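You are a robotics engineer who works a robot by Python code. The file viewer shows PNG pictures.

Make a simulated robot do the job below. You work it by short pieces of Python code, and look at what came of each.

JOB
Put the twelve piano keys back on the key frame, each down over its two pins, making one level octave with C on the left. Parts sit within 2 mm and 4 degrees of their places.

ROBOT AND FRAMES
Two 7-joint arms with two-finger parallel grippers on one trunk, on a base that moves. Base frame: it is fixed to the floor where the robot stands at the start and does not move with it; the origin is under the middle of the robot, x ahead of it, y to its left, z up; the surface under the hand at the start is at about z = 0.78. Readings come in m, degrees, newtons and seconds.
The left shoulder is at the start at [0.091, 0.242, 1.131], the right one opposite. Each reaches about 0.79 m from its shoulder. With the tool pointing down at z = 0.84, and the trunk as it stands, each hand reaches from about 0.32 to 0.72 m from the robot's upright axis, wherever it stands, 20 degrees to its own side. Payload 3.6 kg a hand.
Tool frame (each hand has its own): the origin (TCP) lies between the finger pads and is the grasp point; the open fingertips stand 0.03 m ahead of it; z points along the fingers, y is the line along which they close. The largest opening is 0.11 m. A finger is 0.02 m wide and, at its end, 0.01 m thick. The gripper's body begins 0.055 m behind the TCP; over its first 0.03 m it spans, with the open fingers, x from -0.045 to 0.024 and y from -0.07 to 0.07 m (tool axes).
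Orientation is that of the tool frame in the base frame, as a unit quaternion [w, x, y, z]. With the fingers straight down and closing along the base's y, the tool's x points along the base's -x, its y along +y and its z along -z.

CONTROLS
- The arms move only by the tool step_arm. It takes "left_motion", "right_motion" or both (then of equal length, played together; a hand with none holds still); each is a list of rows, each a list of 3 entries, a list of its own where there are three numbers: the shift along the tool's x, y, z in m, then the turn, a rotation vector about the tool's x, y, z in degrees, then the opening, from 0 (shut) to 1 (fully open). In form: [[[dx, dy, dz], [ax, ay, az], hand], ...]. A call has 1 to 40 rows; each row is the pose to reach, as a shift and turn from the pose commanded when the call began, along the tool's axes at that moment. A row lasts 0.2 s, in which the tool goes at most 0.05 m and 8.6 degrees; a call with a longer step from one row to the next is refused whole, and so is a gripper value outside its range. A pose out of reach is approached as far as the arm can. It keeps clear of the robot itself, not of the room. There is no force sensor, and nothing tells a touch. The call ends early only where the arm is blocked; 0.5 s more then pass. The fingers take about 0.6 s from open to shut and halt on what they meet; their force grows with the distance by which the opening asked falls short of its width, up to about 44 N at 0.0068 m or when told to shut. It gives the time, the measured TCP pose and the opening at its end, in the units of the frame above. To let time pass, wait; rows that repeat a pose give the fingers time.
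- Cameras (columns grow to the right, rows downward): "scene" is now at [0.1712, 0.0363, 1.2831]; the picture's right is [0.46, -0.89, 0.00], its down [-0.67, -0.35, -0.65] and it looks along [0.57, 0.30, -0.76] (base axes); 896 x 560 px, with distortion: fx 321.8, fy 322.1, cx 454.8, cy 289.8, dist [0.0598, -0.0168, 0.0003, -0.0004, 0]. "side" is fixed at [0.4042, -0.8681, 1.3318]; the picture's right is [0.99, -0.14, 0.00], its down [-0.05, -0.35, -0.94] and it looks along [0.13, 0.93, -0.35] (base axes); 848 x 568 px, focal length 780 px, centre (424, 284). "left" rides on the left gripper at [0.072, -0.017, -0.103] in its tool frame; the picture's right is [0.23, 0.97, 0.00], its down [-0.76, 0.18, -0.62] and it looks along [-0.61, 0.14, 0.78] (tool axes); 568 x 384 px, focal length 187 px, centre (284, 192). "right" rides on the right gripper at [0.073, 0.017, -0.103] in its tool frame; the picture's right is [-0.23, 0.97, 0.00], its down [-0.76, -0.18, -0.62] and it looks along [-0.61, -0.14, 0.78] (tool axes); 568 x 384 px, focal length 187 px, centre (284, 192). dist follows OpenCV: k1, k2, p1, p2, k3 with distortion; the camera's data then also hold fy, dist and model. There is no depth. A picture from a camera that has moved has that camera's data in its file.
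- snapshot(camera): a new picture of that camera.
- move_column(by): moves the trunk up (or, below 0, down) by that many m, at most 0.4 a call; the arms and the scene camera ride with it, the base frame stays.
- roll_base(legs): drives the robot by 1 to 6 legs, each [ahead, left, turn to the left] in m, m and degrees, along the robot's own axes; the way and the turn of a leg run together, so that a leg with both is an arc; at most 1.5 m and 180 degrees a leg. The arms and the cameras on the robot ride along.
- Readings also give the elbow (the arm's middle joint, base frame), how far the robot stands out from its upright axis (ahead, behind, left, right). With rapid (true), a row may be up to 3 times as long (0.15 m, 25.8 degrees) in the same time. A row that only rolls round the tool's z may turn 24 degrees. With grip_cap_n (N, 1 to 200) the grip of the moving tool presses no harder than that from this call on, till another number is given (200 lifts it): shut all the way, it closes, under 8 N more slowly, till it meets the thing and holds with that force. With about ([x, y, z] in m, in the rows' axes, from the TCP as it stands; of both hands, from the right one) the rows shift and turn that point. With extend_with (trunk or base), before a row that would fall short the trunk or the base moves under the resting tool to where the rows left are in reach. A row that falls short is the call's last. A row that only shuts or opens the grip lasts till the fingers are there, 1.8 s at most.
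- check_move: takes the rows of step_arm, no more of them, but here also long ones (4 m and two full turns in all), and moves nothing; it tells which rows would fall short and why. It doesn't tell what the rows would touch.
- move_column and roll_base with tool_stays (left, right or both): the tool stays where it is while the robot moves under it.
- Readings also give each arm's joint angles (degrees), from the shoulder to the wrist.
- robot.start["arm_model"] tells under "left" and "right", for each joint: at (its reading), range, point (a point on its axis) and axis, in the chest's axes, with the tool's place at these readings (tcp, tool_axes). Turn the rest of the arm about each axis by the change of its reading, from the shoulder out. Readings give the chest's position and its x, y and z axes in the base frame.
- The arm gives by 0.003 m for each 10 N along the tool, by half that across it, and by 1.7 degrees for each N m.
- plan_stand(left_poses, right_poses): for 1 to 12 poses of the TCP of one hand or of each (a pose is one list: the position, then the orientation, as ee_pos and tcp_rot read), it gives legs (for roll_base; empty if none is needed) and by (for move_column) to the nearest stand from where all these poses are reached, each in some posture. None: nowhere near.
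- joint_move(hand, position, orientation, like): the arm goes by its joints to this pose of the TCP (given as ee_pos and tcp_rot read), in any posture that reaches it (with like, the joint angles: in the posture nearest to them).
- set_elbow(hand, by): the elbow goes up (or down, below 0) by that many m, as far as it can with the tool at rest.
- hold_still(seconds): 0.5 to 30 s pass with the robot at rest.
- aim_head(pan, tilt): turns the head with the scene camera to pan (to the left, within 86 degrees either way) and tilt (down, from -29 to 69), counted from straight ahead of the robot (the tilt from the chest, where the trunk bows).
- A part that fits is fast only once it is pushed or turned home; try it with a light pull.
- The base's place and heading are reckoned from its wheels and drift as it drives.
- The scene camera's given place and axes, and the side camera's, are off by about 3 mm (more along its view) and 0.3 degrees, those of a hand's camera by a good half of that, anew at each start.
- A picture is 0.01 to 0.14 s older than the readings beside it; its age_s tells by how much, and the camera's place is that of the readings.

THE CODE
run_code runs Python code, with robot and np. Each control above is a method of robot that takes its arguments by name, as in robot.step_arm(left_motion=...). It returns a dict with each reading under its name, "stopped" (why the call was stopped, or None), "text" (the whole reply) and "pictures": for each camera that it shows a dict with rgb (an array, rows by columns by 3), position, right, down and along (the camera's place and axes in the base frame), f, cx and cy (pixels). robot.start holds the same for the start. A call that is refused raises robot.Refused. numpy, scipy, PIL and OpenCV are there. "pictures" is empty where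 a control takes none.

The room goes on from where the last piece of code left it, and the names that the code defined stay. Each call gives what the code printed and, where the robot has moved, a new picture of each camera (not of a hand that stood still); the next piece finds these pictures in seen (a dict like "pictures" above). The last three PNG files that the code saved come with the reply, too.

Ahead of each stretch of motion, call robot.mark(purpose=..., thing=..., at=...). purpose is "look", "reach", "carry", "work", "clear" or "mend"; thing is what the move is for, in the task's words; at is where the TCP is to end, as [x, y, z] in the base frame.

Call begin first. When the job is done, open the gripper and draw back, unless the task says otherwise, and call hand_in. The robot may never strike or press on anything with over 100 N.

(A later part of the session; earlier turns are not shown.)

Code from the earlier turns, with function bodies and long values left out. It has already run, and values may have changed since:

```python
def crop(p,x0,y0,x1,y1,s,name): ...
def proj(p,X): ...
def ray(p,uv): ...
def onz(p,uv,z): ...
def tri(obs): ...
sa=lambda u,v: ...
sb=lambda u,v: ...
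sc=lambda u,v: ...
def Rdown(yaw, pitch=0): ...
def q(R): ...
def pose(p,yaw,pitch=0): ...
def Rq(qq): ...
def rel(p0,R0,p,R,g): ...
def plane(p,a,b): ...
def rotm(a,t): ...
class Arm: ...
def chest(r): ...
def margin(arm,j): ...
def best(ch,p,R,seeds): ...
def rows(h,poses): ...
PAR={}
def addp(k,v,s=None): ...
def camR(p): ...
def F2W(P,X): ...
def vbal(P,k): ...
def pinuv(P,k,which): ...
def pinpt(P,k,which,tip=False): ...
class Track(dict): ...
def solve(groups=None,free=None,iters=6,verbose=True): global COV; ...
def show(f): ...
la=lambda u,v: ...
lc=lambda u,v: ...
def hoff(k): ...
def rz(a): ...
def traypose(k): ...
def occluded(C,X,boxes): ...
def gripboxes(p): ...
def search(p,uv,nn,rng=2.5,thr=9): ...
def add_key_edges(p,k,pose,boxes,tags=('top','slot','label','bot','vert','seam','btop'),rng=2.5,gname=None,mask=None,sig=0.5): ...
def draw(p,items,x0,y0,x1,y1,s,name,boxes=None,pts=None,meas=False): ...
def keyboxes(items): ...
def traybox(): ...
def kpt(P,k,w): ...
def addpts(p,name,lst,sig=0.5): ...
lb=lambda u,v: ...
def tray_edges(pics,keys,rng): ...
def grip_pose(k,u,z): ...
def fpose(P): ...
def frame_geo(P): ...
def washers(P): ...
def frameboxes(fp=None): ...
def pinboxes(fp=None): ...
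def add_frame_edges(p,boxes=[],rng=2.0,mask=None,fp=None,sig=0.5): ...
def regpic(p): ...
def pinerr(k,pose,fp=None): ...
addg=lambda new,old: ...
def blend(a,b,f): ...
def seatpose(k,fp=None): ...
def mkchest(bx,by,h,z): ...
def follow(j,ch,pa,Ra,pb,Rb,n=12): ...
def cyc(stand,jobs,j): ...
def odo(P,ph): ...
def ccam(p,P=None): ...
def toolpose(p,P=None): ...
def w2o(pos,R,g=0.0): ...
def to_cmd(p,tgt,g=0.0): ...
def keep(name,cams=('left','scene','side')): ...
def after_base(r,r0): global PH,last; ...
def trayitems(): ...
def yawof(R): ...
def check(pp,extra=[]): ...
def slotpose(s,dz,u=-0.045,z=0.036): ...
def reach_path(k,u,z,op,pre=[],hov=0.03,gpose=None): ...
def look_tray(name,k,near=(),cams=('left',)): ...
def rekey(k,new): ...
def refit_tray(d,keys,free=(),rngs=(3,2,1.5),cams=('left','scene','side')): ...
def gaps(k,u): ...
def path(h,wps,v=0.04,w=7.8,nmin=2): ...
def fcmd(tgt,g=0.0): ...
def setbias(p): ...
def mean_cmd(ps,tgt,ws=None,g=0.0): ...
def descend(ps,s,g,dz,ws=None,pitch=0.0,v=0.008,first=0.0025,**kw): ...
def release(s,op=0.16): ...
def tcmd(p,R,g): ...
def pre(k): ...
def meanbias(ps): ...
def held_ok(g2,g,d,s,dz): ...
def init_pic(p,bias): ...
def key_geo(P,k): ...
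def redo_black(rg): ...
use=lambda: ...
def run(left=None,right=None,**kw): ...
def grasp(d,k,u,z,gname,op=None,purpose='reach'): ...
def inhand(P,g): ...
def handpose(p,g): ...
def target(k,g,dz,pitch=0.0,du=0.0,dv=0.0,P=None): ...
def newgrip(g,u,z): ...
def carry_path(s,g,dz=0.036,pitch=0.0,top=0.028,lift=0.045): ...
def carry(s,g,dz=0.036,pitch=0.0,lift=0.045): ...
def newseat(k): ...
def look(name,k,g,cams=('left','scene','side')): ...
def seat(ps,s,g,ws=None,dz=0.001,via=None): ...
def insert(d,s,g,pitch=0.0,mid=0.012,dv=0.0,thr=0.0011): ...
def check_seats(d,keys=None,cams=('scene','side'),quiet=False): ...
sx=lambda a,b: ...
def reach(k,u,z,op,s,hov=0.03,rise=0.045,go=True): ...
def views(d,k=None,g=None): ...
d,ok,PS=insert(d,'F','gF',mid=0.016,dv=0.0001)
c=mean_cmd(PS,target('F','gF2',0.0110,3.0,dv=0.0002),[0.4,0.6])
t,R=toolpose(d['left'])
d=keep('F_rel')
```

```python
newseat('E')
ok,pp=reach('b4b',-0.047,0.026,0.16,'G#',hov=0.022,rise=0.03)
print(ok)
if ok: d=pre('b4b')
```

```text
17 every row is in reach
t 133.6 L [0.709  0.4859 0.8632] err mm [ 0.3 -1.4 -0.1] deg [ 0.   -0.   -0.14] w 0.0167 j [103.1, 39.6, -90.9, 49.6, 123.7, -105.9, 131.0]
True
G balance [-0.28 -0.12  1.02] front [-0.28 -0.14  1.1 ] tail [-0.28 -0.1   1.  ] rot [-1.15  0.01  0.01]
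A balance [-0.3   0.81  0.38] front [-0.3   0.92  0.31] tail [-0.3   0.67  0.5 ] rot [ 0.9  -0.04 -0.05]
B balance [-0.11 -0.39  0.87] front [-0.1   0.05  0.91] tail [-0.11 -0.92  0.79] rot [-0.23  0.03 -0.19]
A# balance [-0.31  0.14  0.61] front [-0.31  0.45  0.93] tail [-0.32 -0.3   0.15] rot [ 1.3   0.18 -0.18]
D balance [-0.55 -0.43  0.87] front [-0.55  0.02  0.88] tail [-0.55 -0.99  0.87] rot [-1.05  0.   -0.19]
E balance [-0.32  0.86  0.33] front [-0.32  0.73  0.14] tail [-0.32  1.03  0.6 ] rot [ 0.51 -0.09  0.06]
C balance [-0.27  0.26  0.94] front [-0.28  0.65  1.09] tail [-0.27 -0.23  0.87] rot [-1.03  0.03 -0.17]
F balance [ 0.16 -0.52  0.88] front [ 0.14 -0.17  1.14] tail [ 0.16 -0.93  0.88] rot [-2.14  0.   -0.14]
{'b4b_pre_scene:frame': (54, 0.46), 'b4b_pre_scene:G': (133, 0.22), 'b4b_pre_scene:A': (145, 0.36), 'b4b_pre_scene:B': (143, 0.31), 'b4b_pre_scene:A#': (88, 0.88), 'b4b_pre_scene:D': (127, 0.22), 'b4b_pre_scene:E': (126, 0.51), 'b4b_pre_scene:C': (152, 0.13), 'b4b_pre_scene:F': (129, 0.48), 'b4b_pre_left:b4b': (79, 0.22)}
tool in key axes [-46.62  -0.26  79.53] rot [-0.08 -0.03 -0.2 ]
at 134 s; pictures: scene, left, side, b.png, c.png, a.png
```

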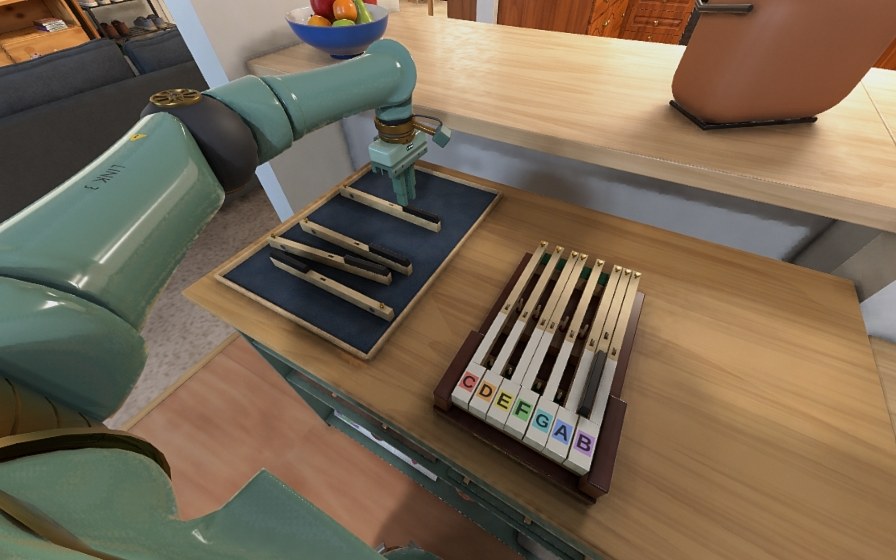

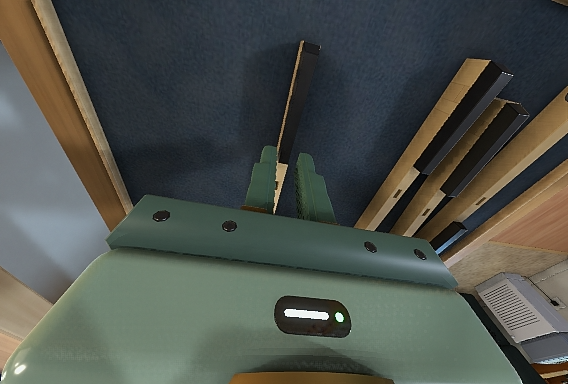

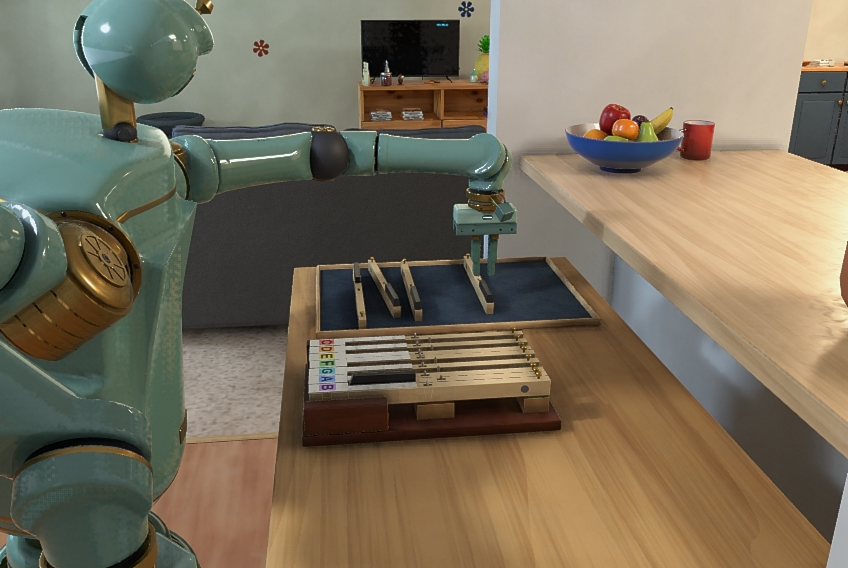

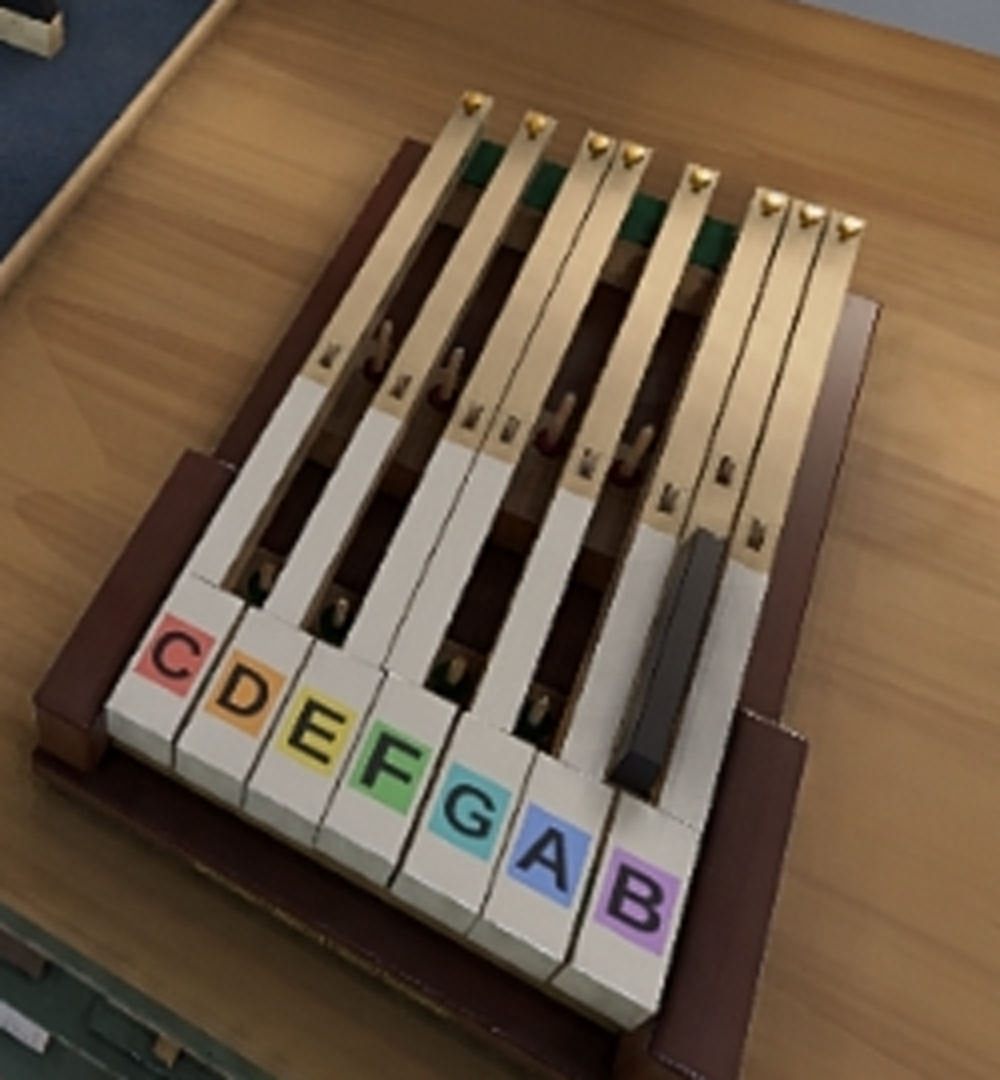

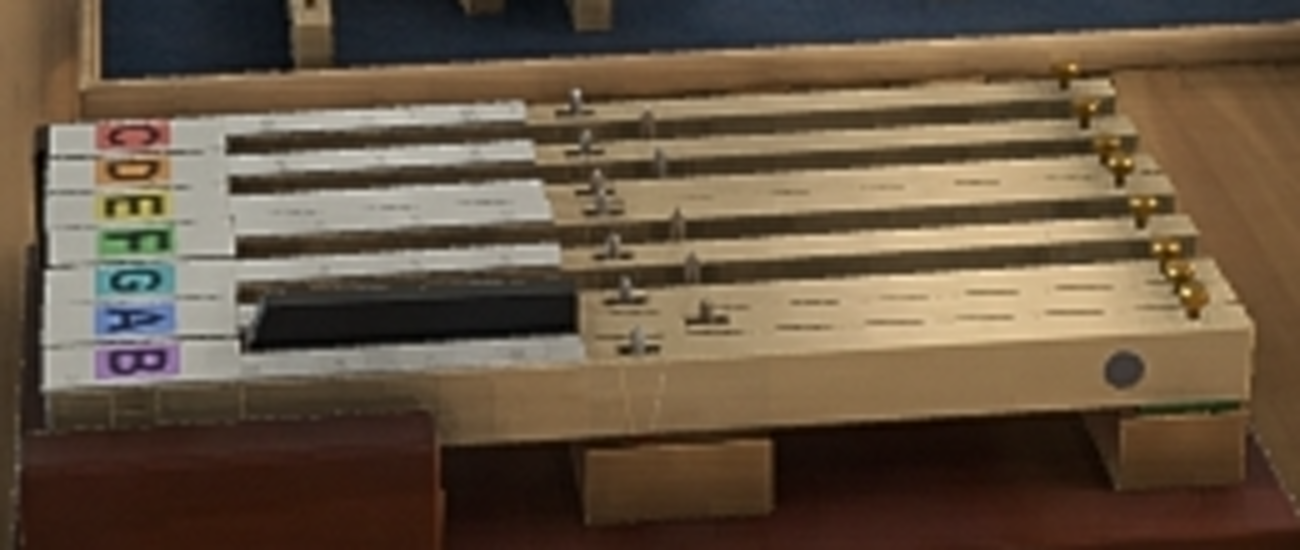

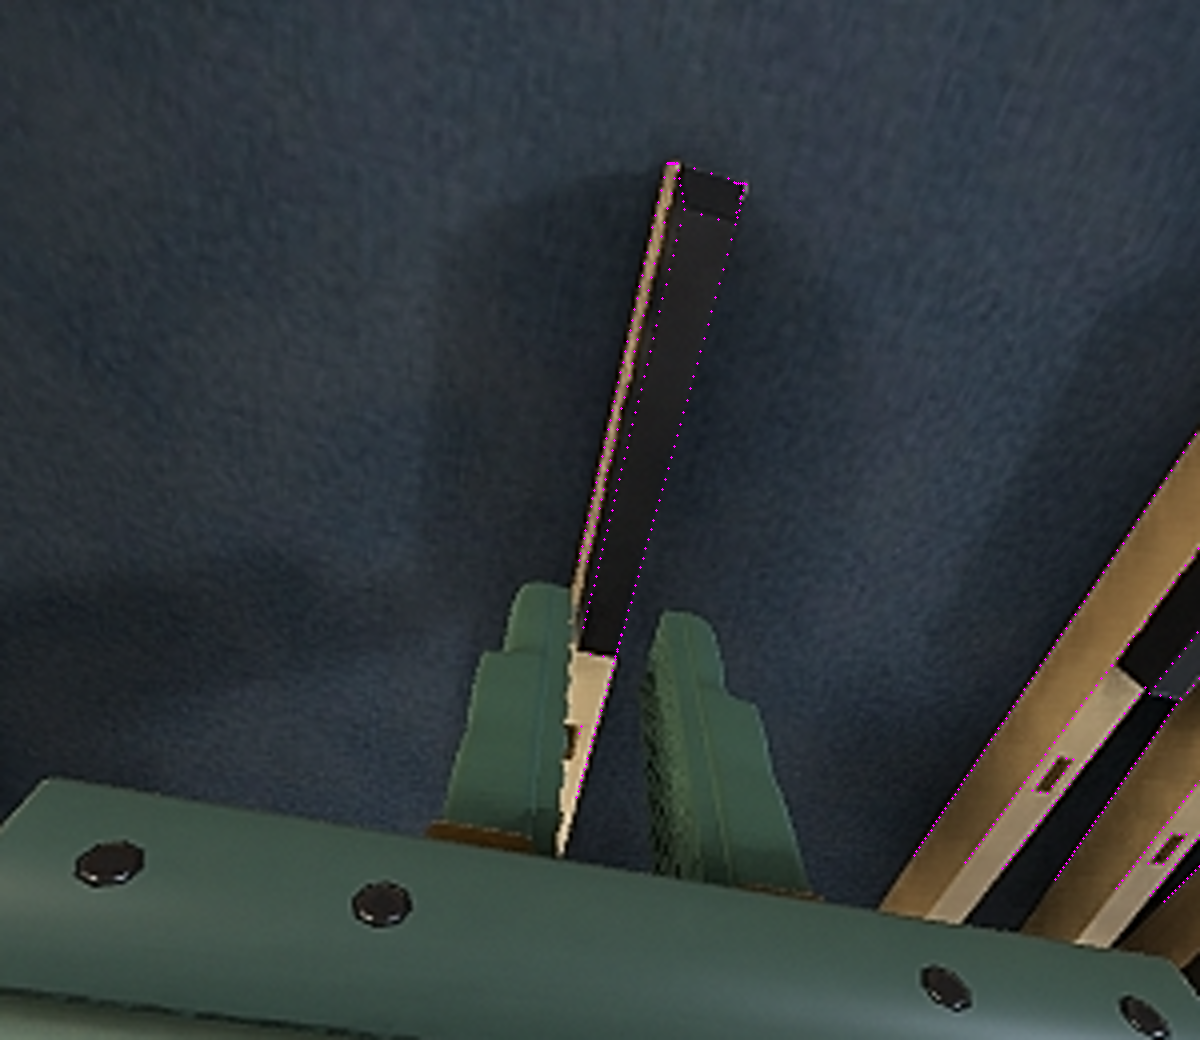

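```python
refit_tray(d,['b4b','b3','b2'],cams=('left',))
t,R=toolpose(d['left']);tk,Rk=traypose('b4b')(PAR);print('tool in key axes',np.round((t-tk)@Rk*1e3,2))
r=grasp(d,'b4b',-0.047,0.026,'gGs')
print(r['left_width'])
d=carry('G#','gGs',0.037,2.0)
```

```text
{'b4b_pre_scene:frame': (54, 0.46), 'b4b_pre_scene:G': (133, 0.22), 'b4b_pre_scene:A': (145, 0.36), 'b4b_pre_scene:B': (143, 0.31), 'b4b_pre_scene:A#': (88, 0.88), 'b4b_pre_scene:D': (127, 0.22), 'b4b_pre_scene:E': (126, 0.51), 'b4b_pre_scene:C': (152, 0.13), 'b4b_pre_scene:F': (129, 0.48), 'b4b_pre_left:b4b': (79, 0.26), 'b4b_pre_left:b3': (182, 0.23), 'b4b_pre_left:b2': (139, 0.2)}
tool in key axes [-46.52  -0.18  78.93]
3 every row is in reach
t 134.7 L [0.7115 0.4851 0.8375] err mm [ 3.  -1.7 -2.8] deg [-0.04 -0.06 -0.33] w 0.0167 j [100.4, 38.9, -90.4, 48.3, 121.7, -102.7, 129.0]
t 135.2 L [0.7091 0.4863 0.8382] err mm [ 0.6 -0.5 -2.1] deg [-0.04 -0.06 -0.33] w 0.0095 j [100.5, 38.9, -90.4, 48.1, 121.8, -102.8, 129.0]
{'gGs_left:b': (74, 0.23)}
gGs:u=-47.57(0.11)  gGs:z=55.49(0.70)  gGs:v=0.04(0.14)  gGs:rx=-11.90(7.31)  gGs:ry=-1.25(4.55)  gGs:rz=3.10(2.02)
0.0095
18 every row is in reach
t 139.2 L [0.5106 0.0839 0.9127] err mm [ 0.1 -0.6  0.2] deg [-0.04  0.16  0.2 ] w 0.0095 j [107.9, 12.6, -88.0, 102.3, 128.9, -113.3, 125.6]
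G#_over {'left:frame': 0.51, 'left:G#': 0.65, 'left:G': 0.25, 'left:A': 0.31, 'left:B': 0.31, 'left:A#': 0.38, 'left:D': 0.14, 'left:E': 0.22, 'left:C': 0.12, 'left:F': 0.29, 'scene:G#': 0.51, 'side:G#': 0.46}
gGs:u=-47.38(0.10)  gGs:z=55.03(0.22)  gGs:v=-0.13(0.10)  gGs:rx=-5.48(5.08)  gGs:ry=0.92(1.58)  gGs:rz=0.06(1.78)
G# balance [ 0.14 -0.41 38.02] front [ 0.18 -0.41 35.17] tail [ 0.08 -0.42 42.15] rot [ 0.4  -1.63  0.  ]
   G balance [-0.21 -0.02  0.92] front [-0.2  -0.21  0.95] tail [-0.21  0.21  0.95] rot [-1.03 -0.01  0.08]
   A balance [-0.36  0.68  0.41] front [-0.36  0.92  0.38] tail [-0.36  0.37  0.45] rot [ 0.58 -0.02 -0.1 ]
at 139 s; pictures: scene, left, side, a.png, b.png, c.png
```

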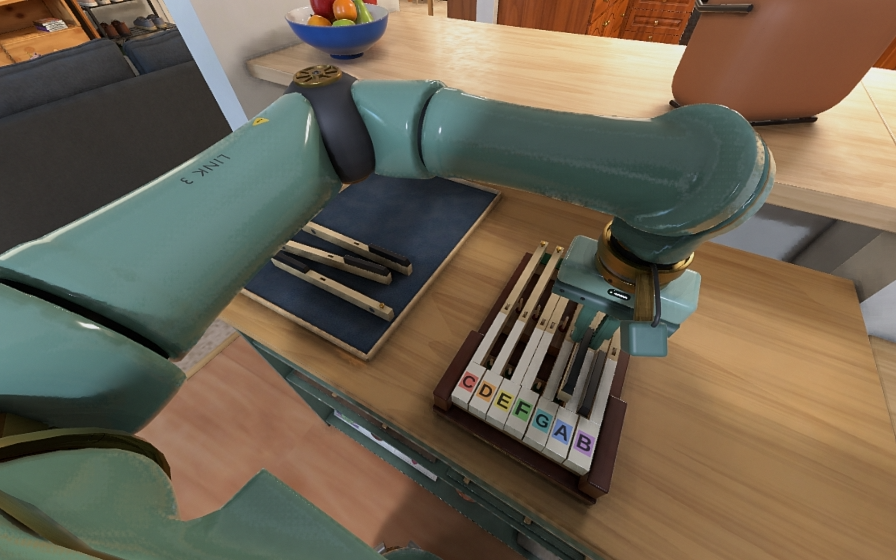

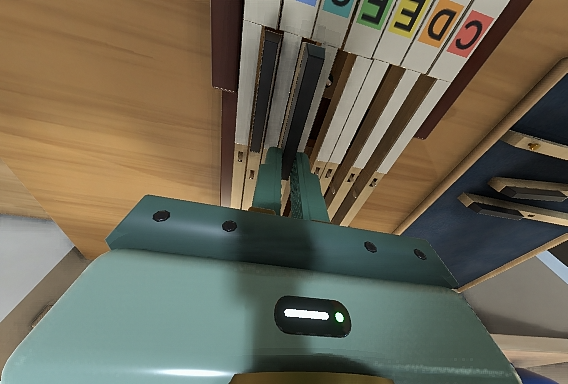

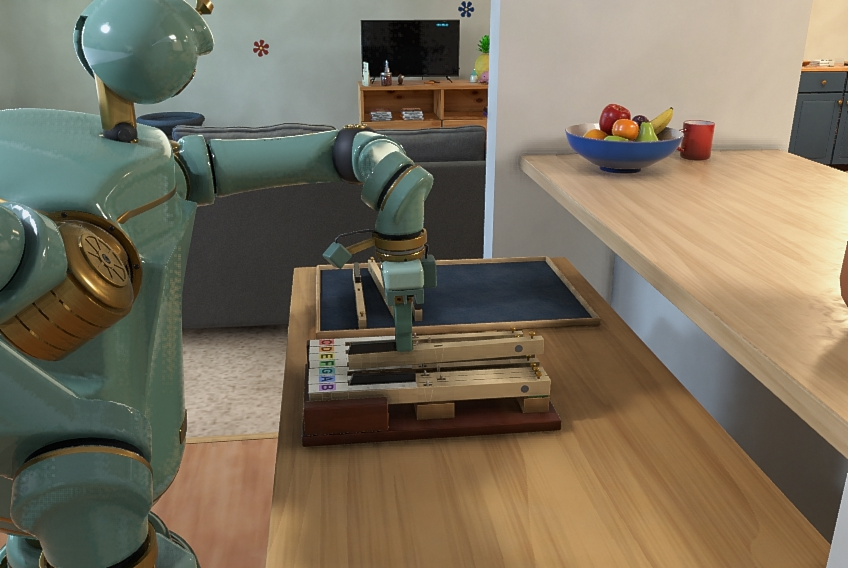

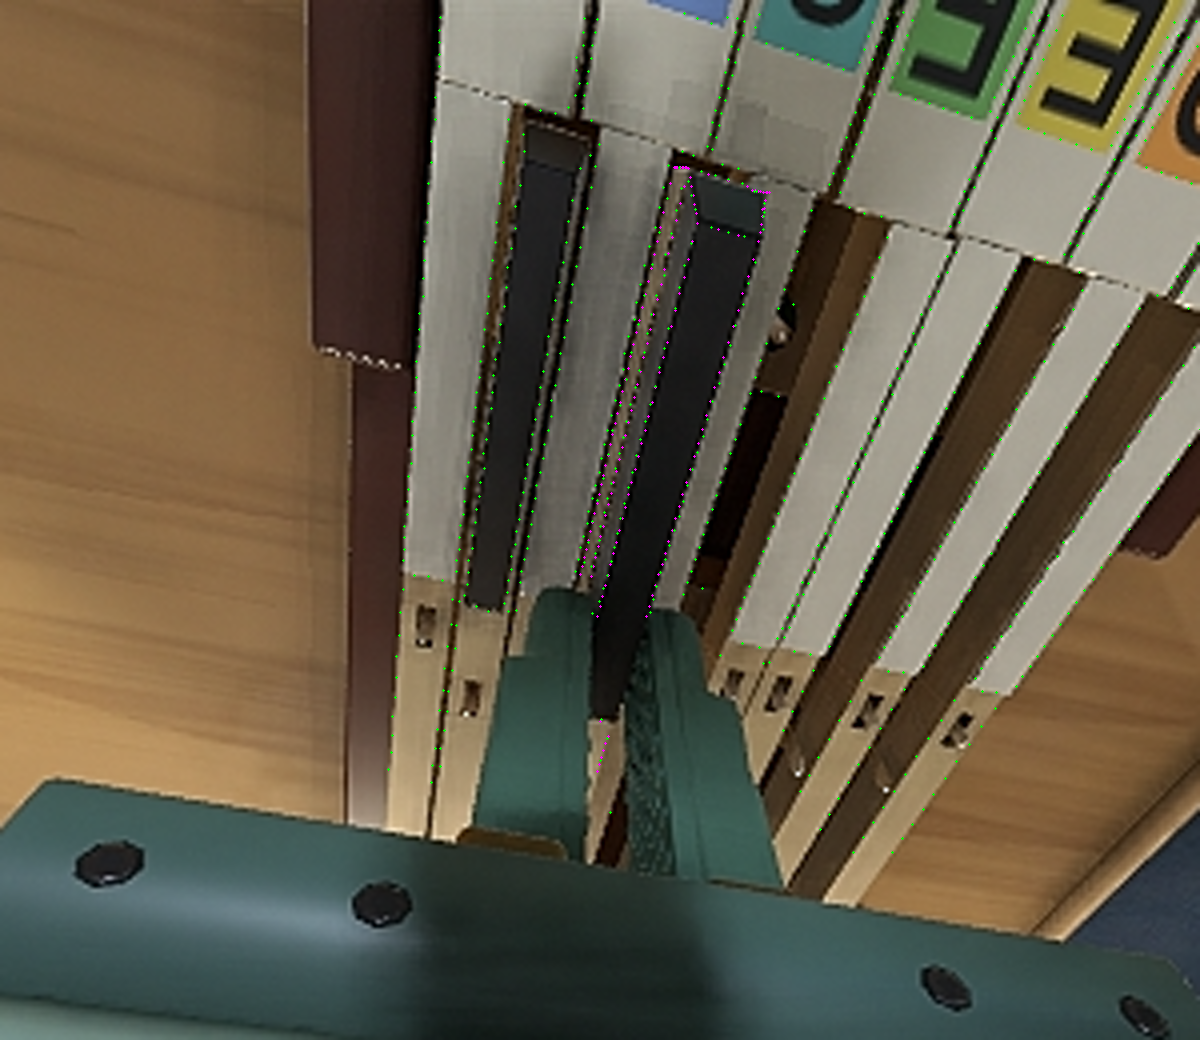

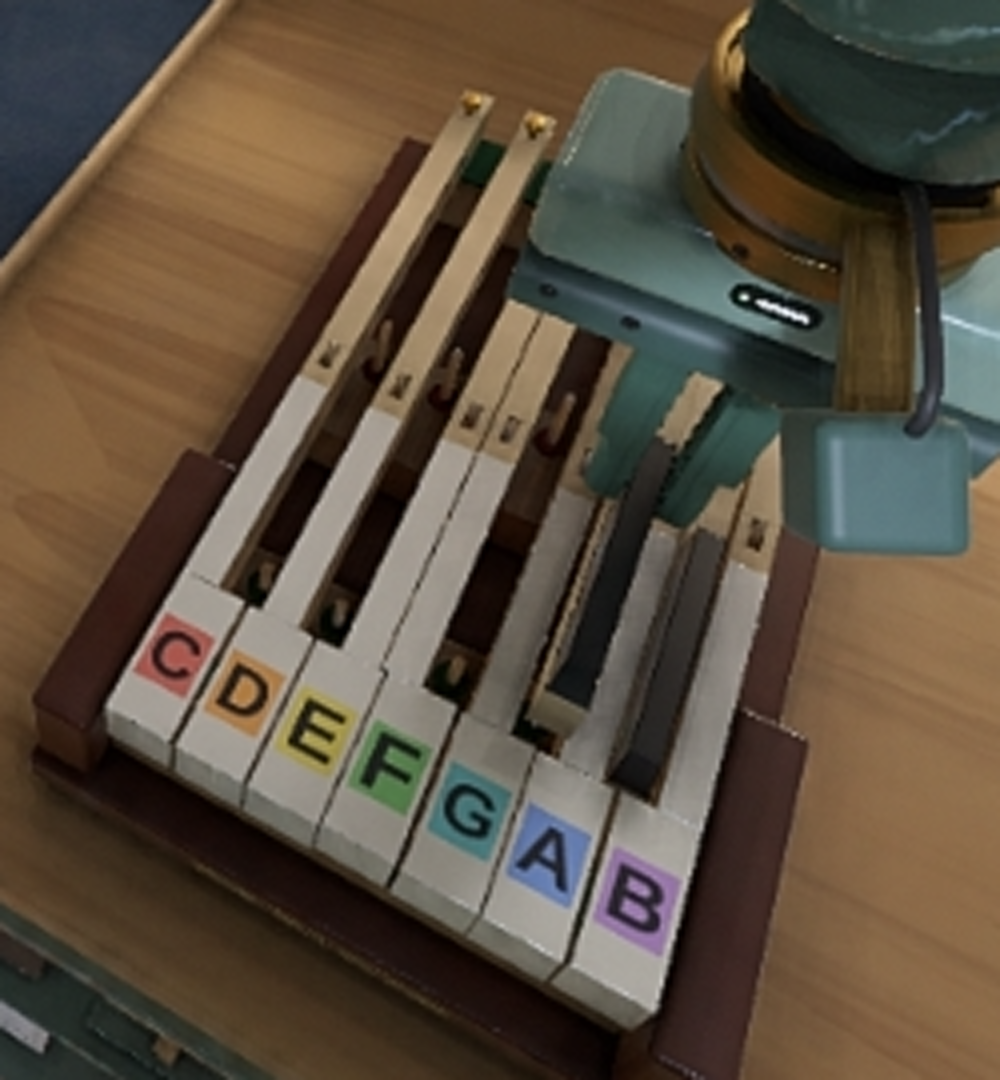

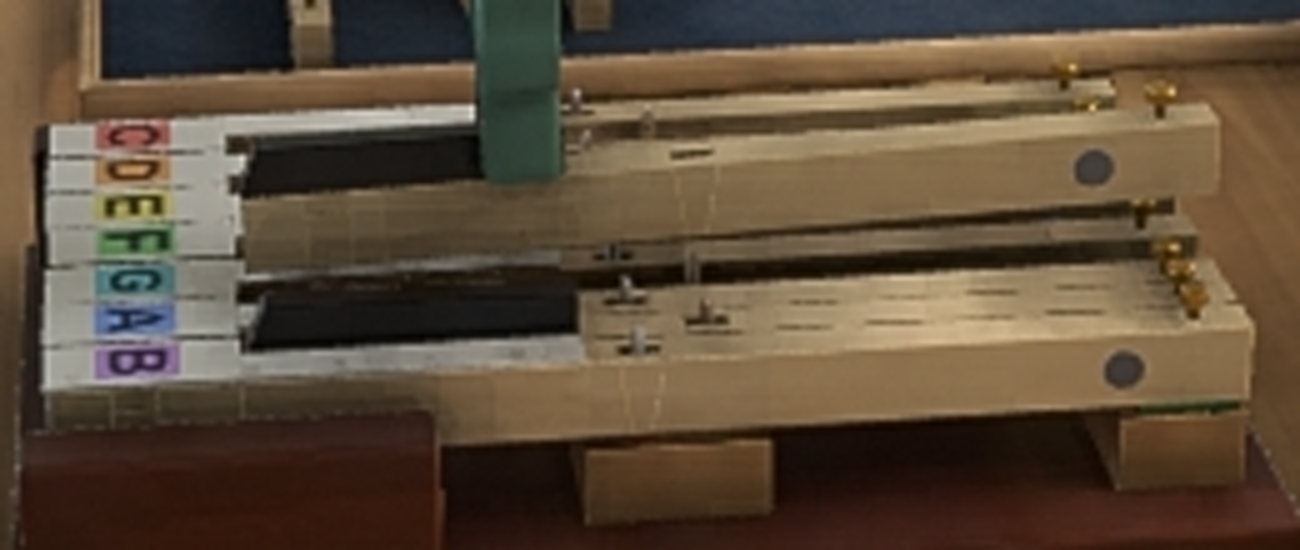

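```python
d,ok,PS=insert(d,'G#','gGs',pitch=2.0,mid=0.016,dv=0.0003)
views(d,'G#','gGs2' if 'gGs2:z' in PAR else 'gGs')
```

```text
G# balance [ 0.14 -0.41 38.02] front [ 0.18 -0.41 35.17] tail [ 0.08 -0.42 42.15] rot [ 0.4  -1.63  0.  ]
t 140.5 L [0.5102 0.0849 0.8908] err mm [-0.1 -0.5  0.3] deg [ 0.11 -0.48  0.03] w 0.0095 j [104.4, 13.1, -88.0, 103.9, 124.3, -112.9, 126.3]
G#_mid {'left:frame': 0.75, 'left:G#': 0.59, 'left:G': 0.28, 'left:A': 0.25, 'left:B': 0.34, 'left:A#': 0.5, 'left:D': 0.14, 'left:E': 0.21, 'left:C': 0.16, 'left:F': 0.2, 'scene:G#': 0.41, 'side:G#': 0.39}
gGs2:u=-47.35(0.10)  gGs2:z=54.52(0.21)  gGs2:v=-0.07(0.10)  gGs2:rx=-7.05(5.44)  gGs2:ry=2.96(1.63)  gGs2:rz=-0.08(1.79)
G# balance [-1.07  0.15 16.47] front [-0.99  0.29 12.57] tail [-1.18 -0.06 22.12] rot [ 0.16 -2.23 -0.08]
   G balance [-0.19  0.04  0.64] front [-0.19  0.07  0.64] tail [-0.19 -0.    0.68] rot [-0.57 -0.01 -0.01]
   A balance [-0.44  0.55  0.36] front [-0.43  0.88  0.35] tail [-0.44  0.15  0.39] rot [ 0.57 -0.01 -0.14]
on pin True
at 141 s; pictures: scene, left, side, a.png, b.png, c.png
```

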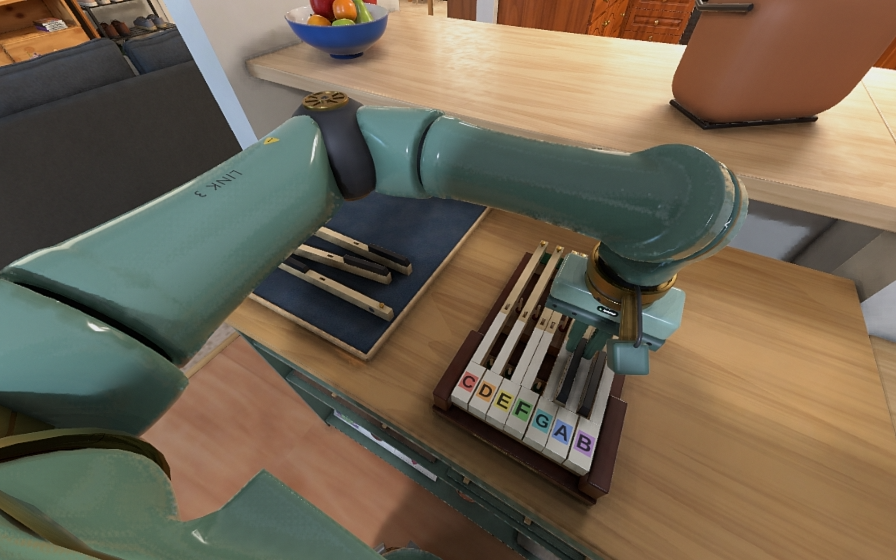

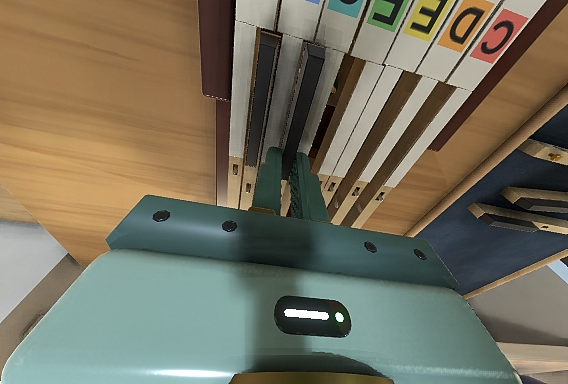

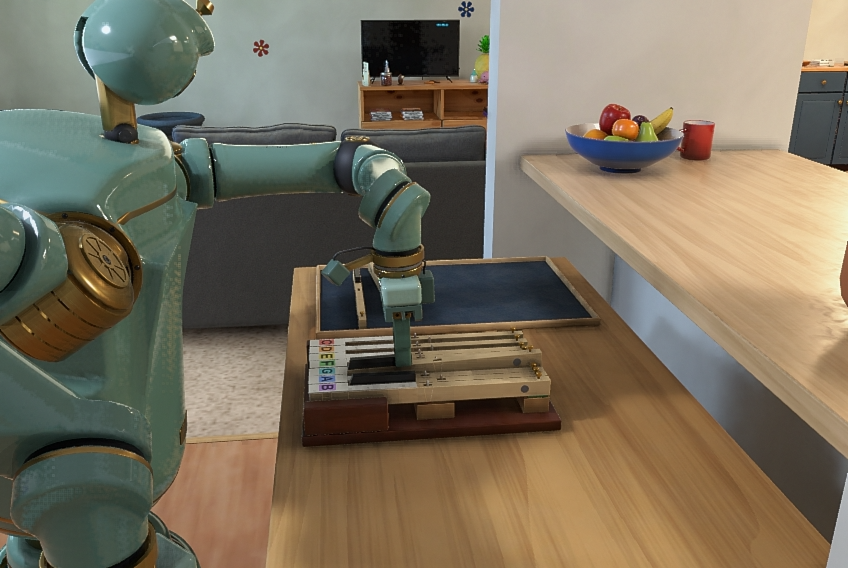

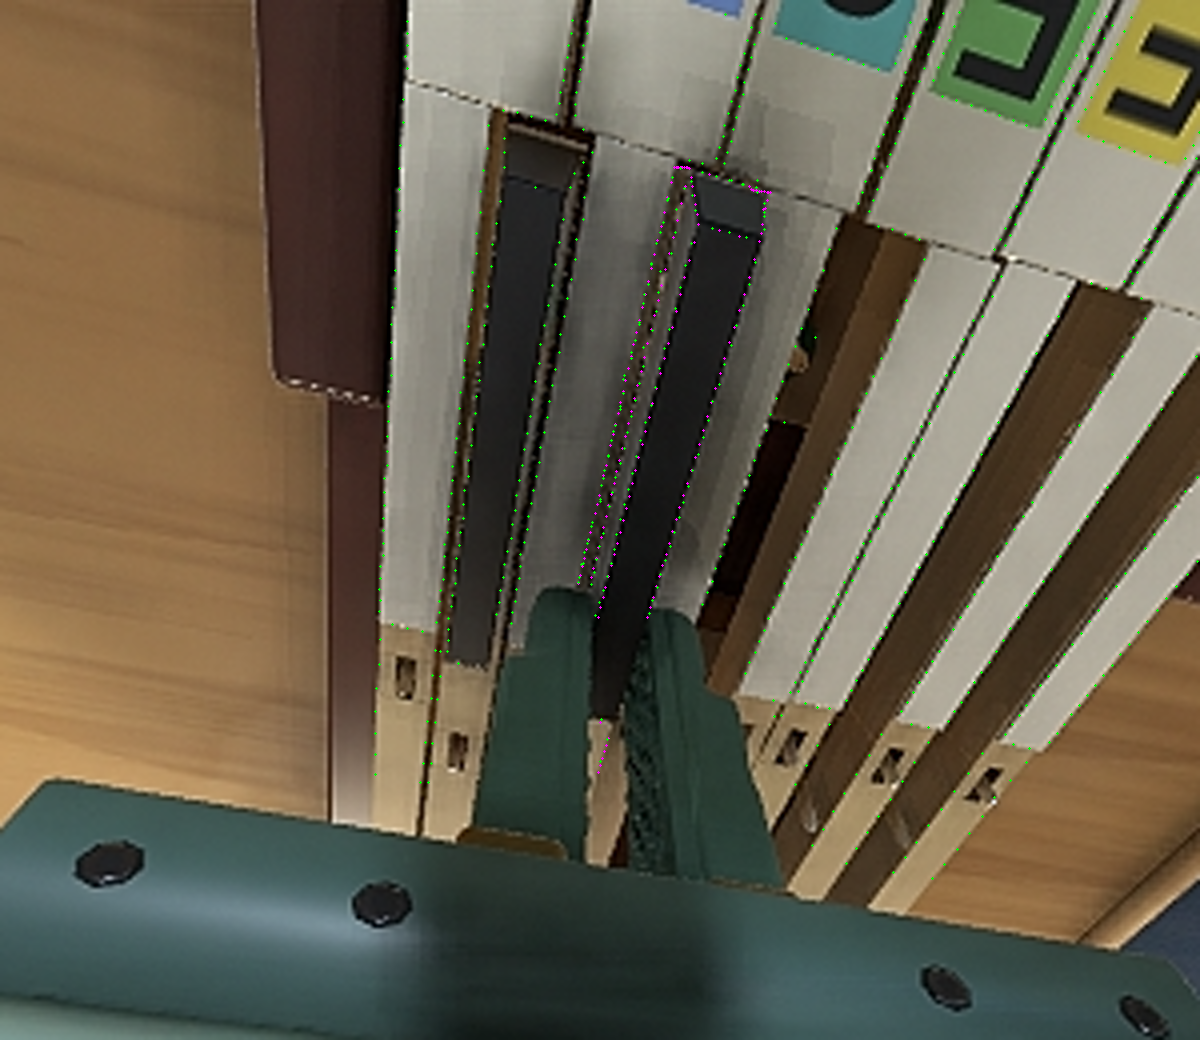

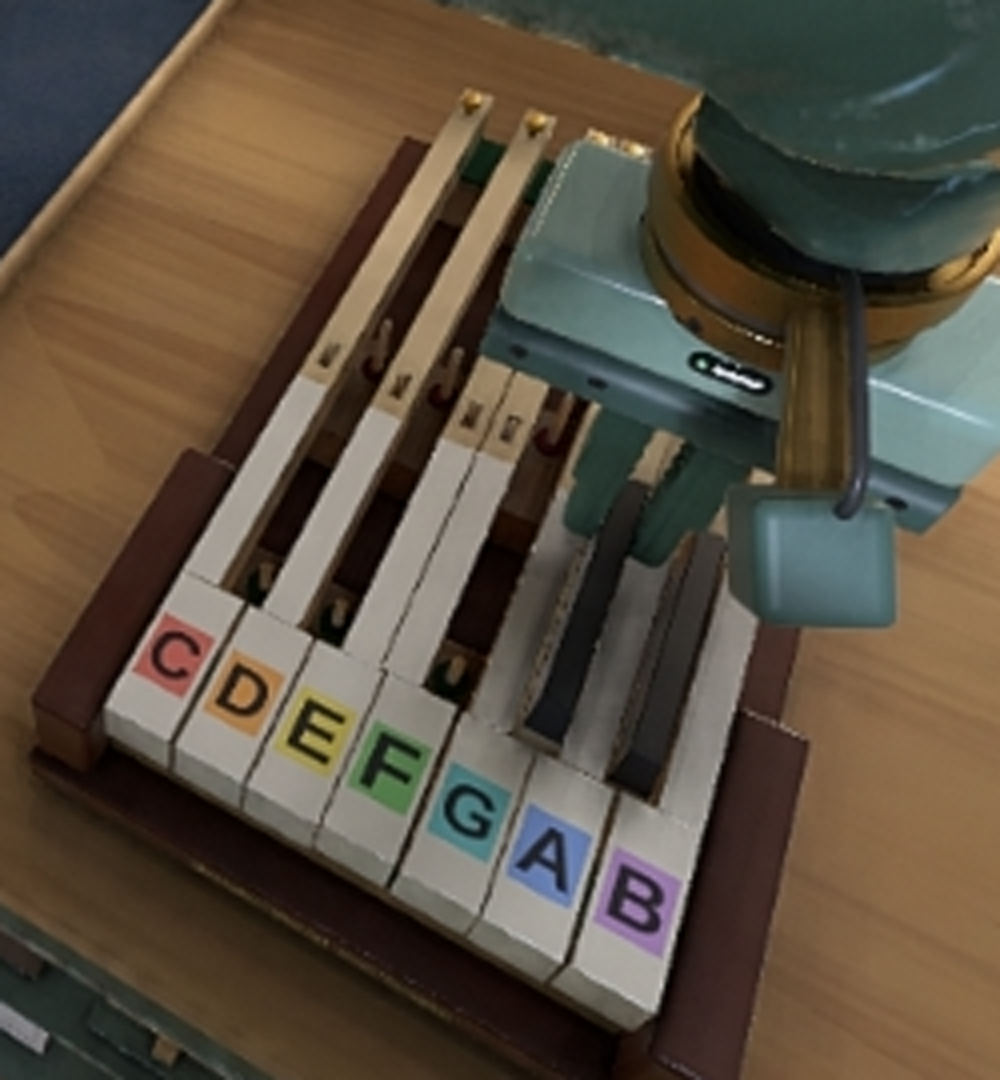

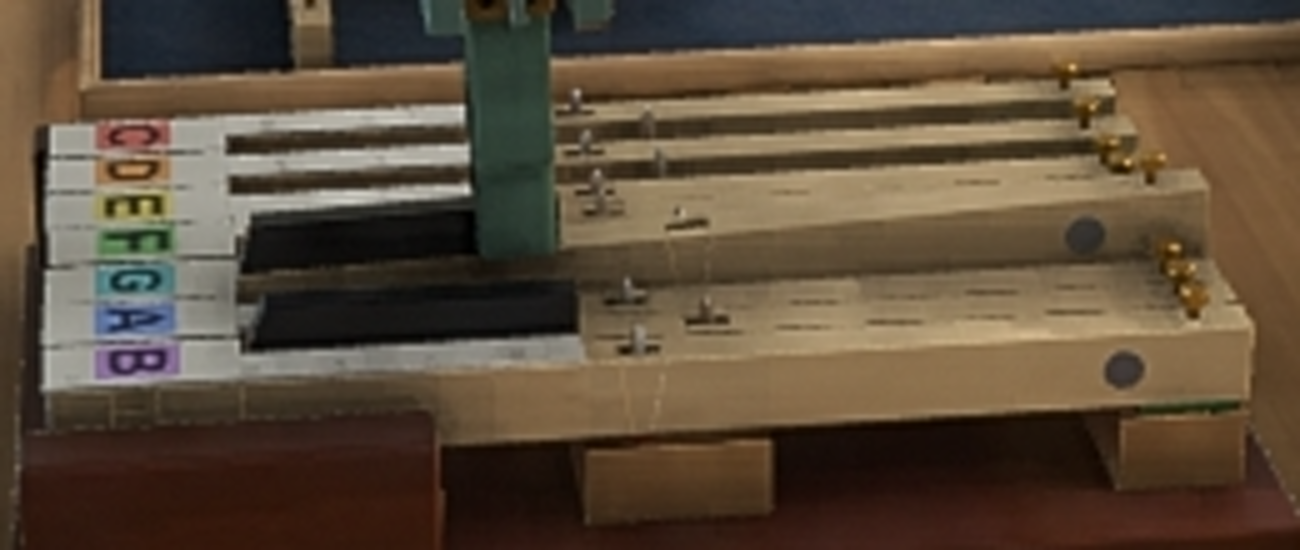

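```python
d,ok=seat(PS,'G#','gGs',ws=[0.4,0.6],dz=0.0028,via=(0.008,1.5))
views(d,'G#','gGs3')
```

```text
t 141.4 L [0.5118 0.0847 0.8783] err mm [-1.1 -0.6 -0.7] deg [-0.32 -0.24  0.01] w 0.0095 j [102.4, 13.2, -87.9, 101.8, 124.3, -112.3, 123.7]
G#_seat {'left:frame': 0.45, 'left:G#': 0.68, 'left:G': 0.24, 'left:A': 0.46, 'left:B': 0.27, 'left:A#': 0.43, 'left:D': 0.16, 'left:E': 0.21, 'left:C': 0.18, 'left:F': 0.18, 'scene:G#': 1.29, 'side:G#': 0.66}
gGs3:u=-47.20(0.12)  gGs3:z=54.01(0.22)  gGs3:v=-0.38(0.11)  gGs3:rx=-26.90(9.22)  gGs3:ry=1.14(1.84)  gGs3:rz=-0.33(1.90)
G# balance [-0.28 -0.67  3.38] front [-0.28 -0.42  3.38] tail [-0.28 -1.04  3.37] rot [-1.49  0.   -0.15]
   G balance [-0.19  0.07  0.7 ] front [-0.19 -0.13  0.73] tail [-0.19  0.32  0.74] rot [-0.95 -0.01  0.09]
   A balance [-0.42  0.49  0.34] front [-0.41  0.76  0.32] tail [-0.42  0.15  0.36] rot [ 0.28 -0.01 -0.12]
seated False
at 141 s; pictures: scene, left, side, a.png, b.png, c.png
```

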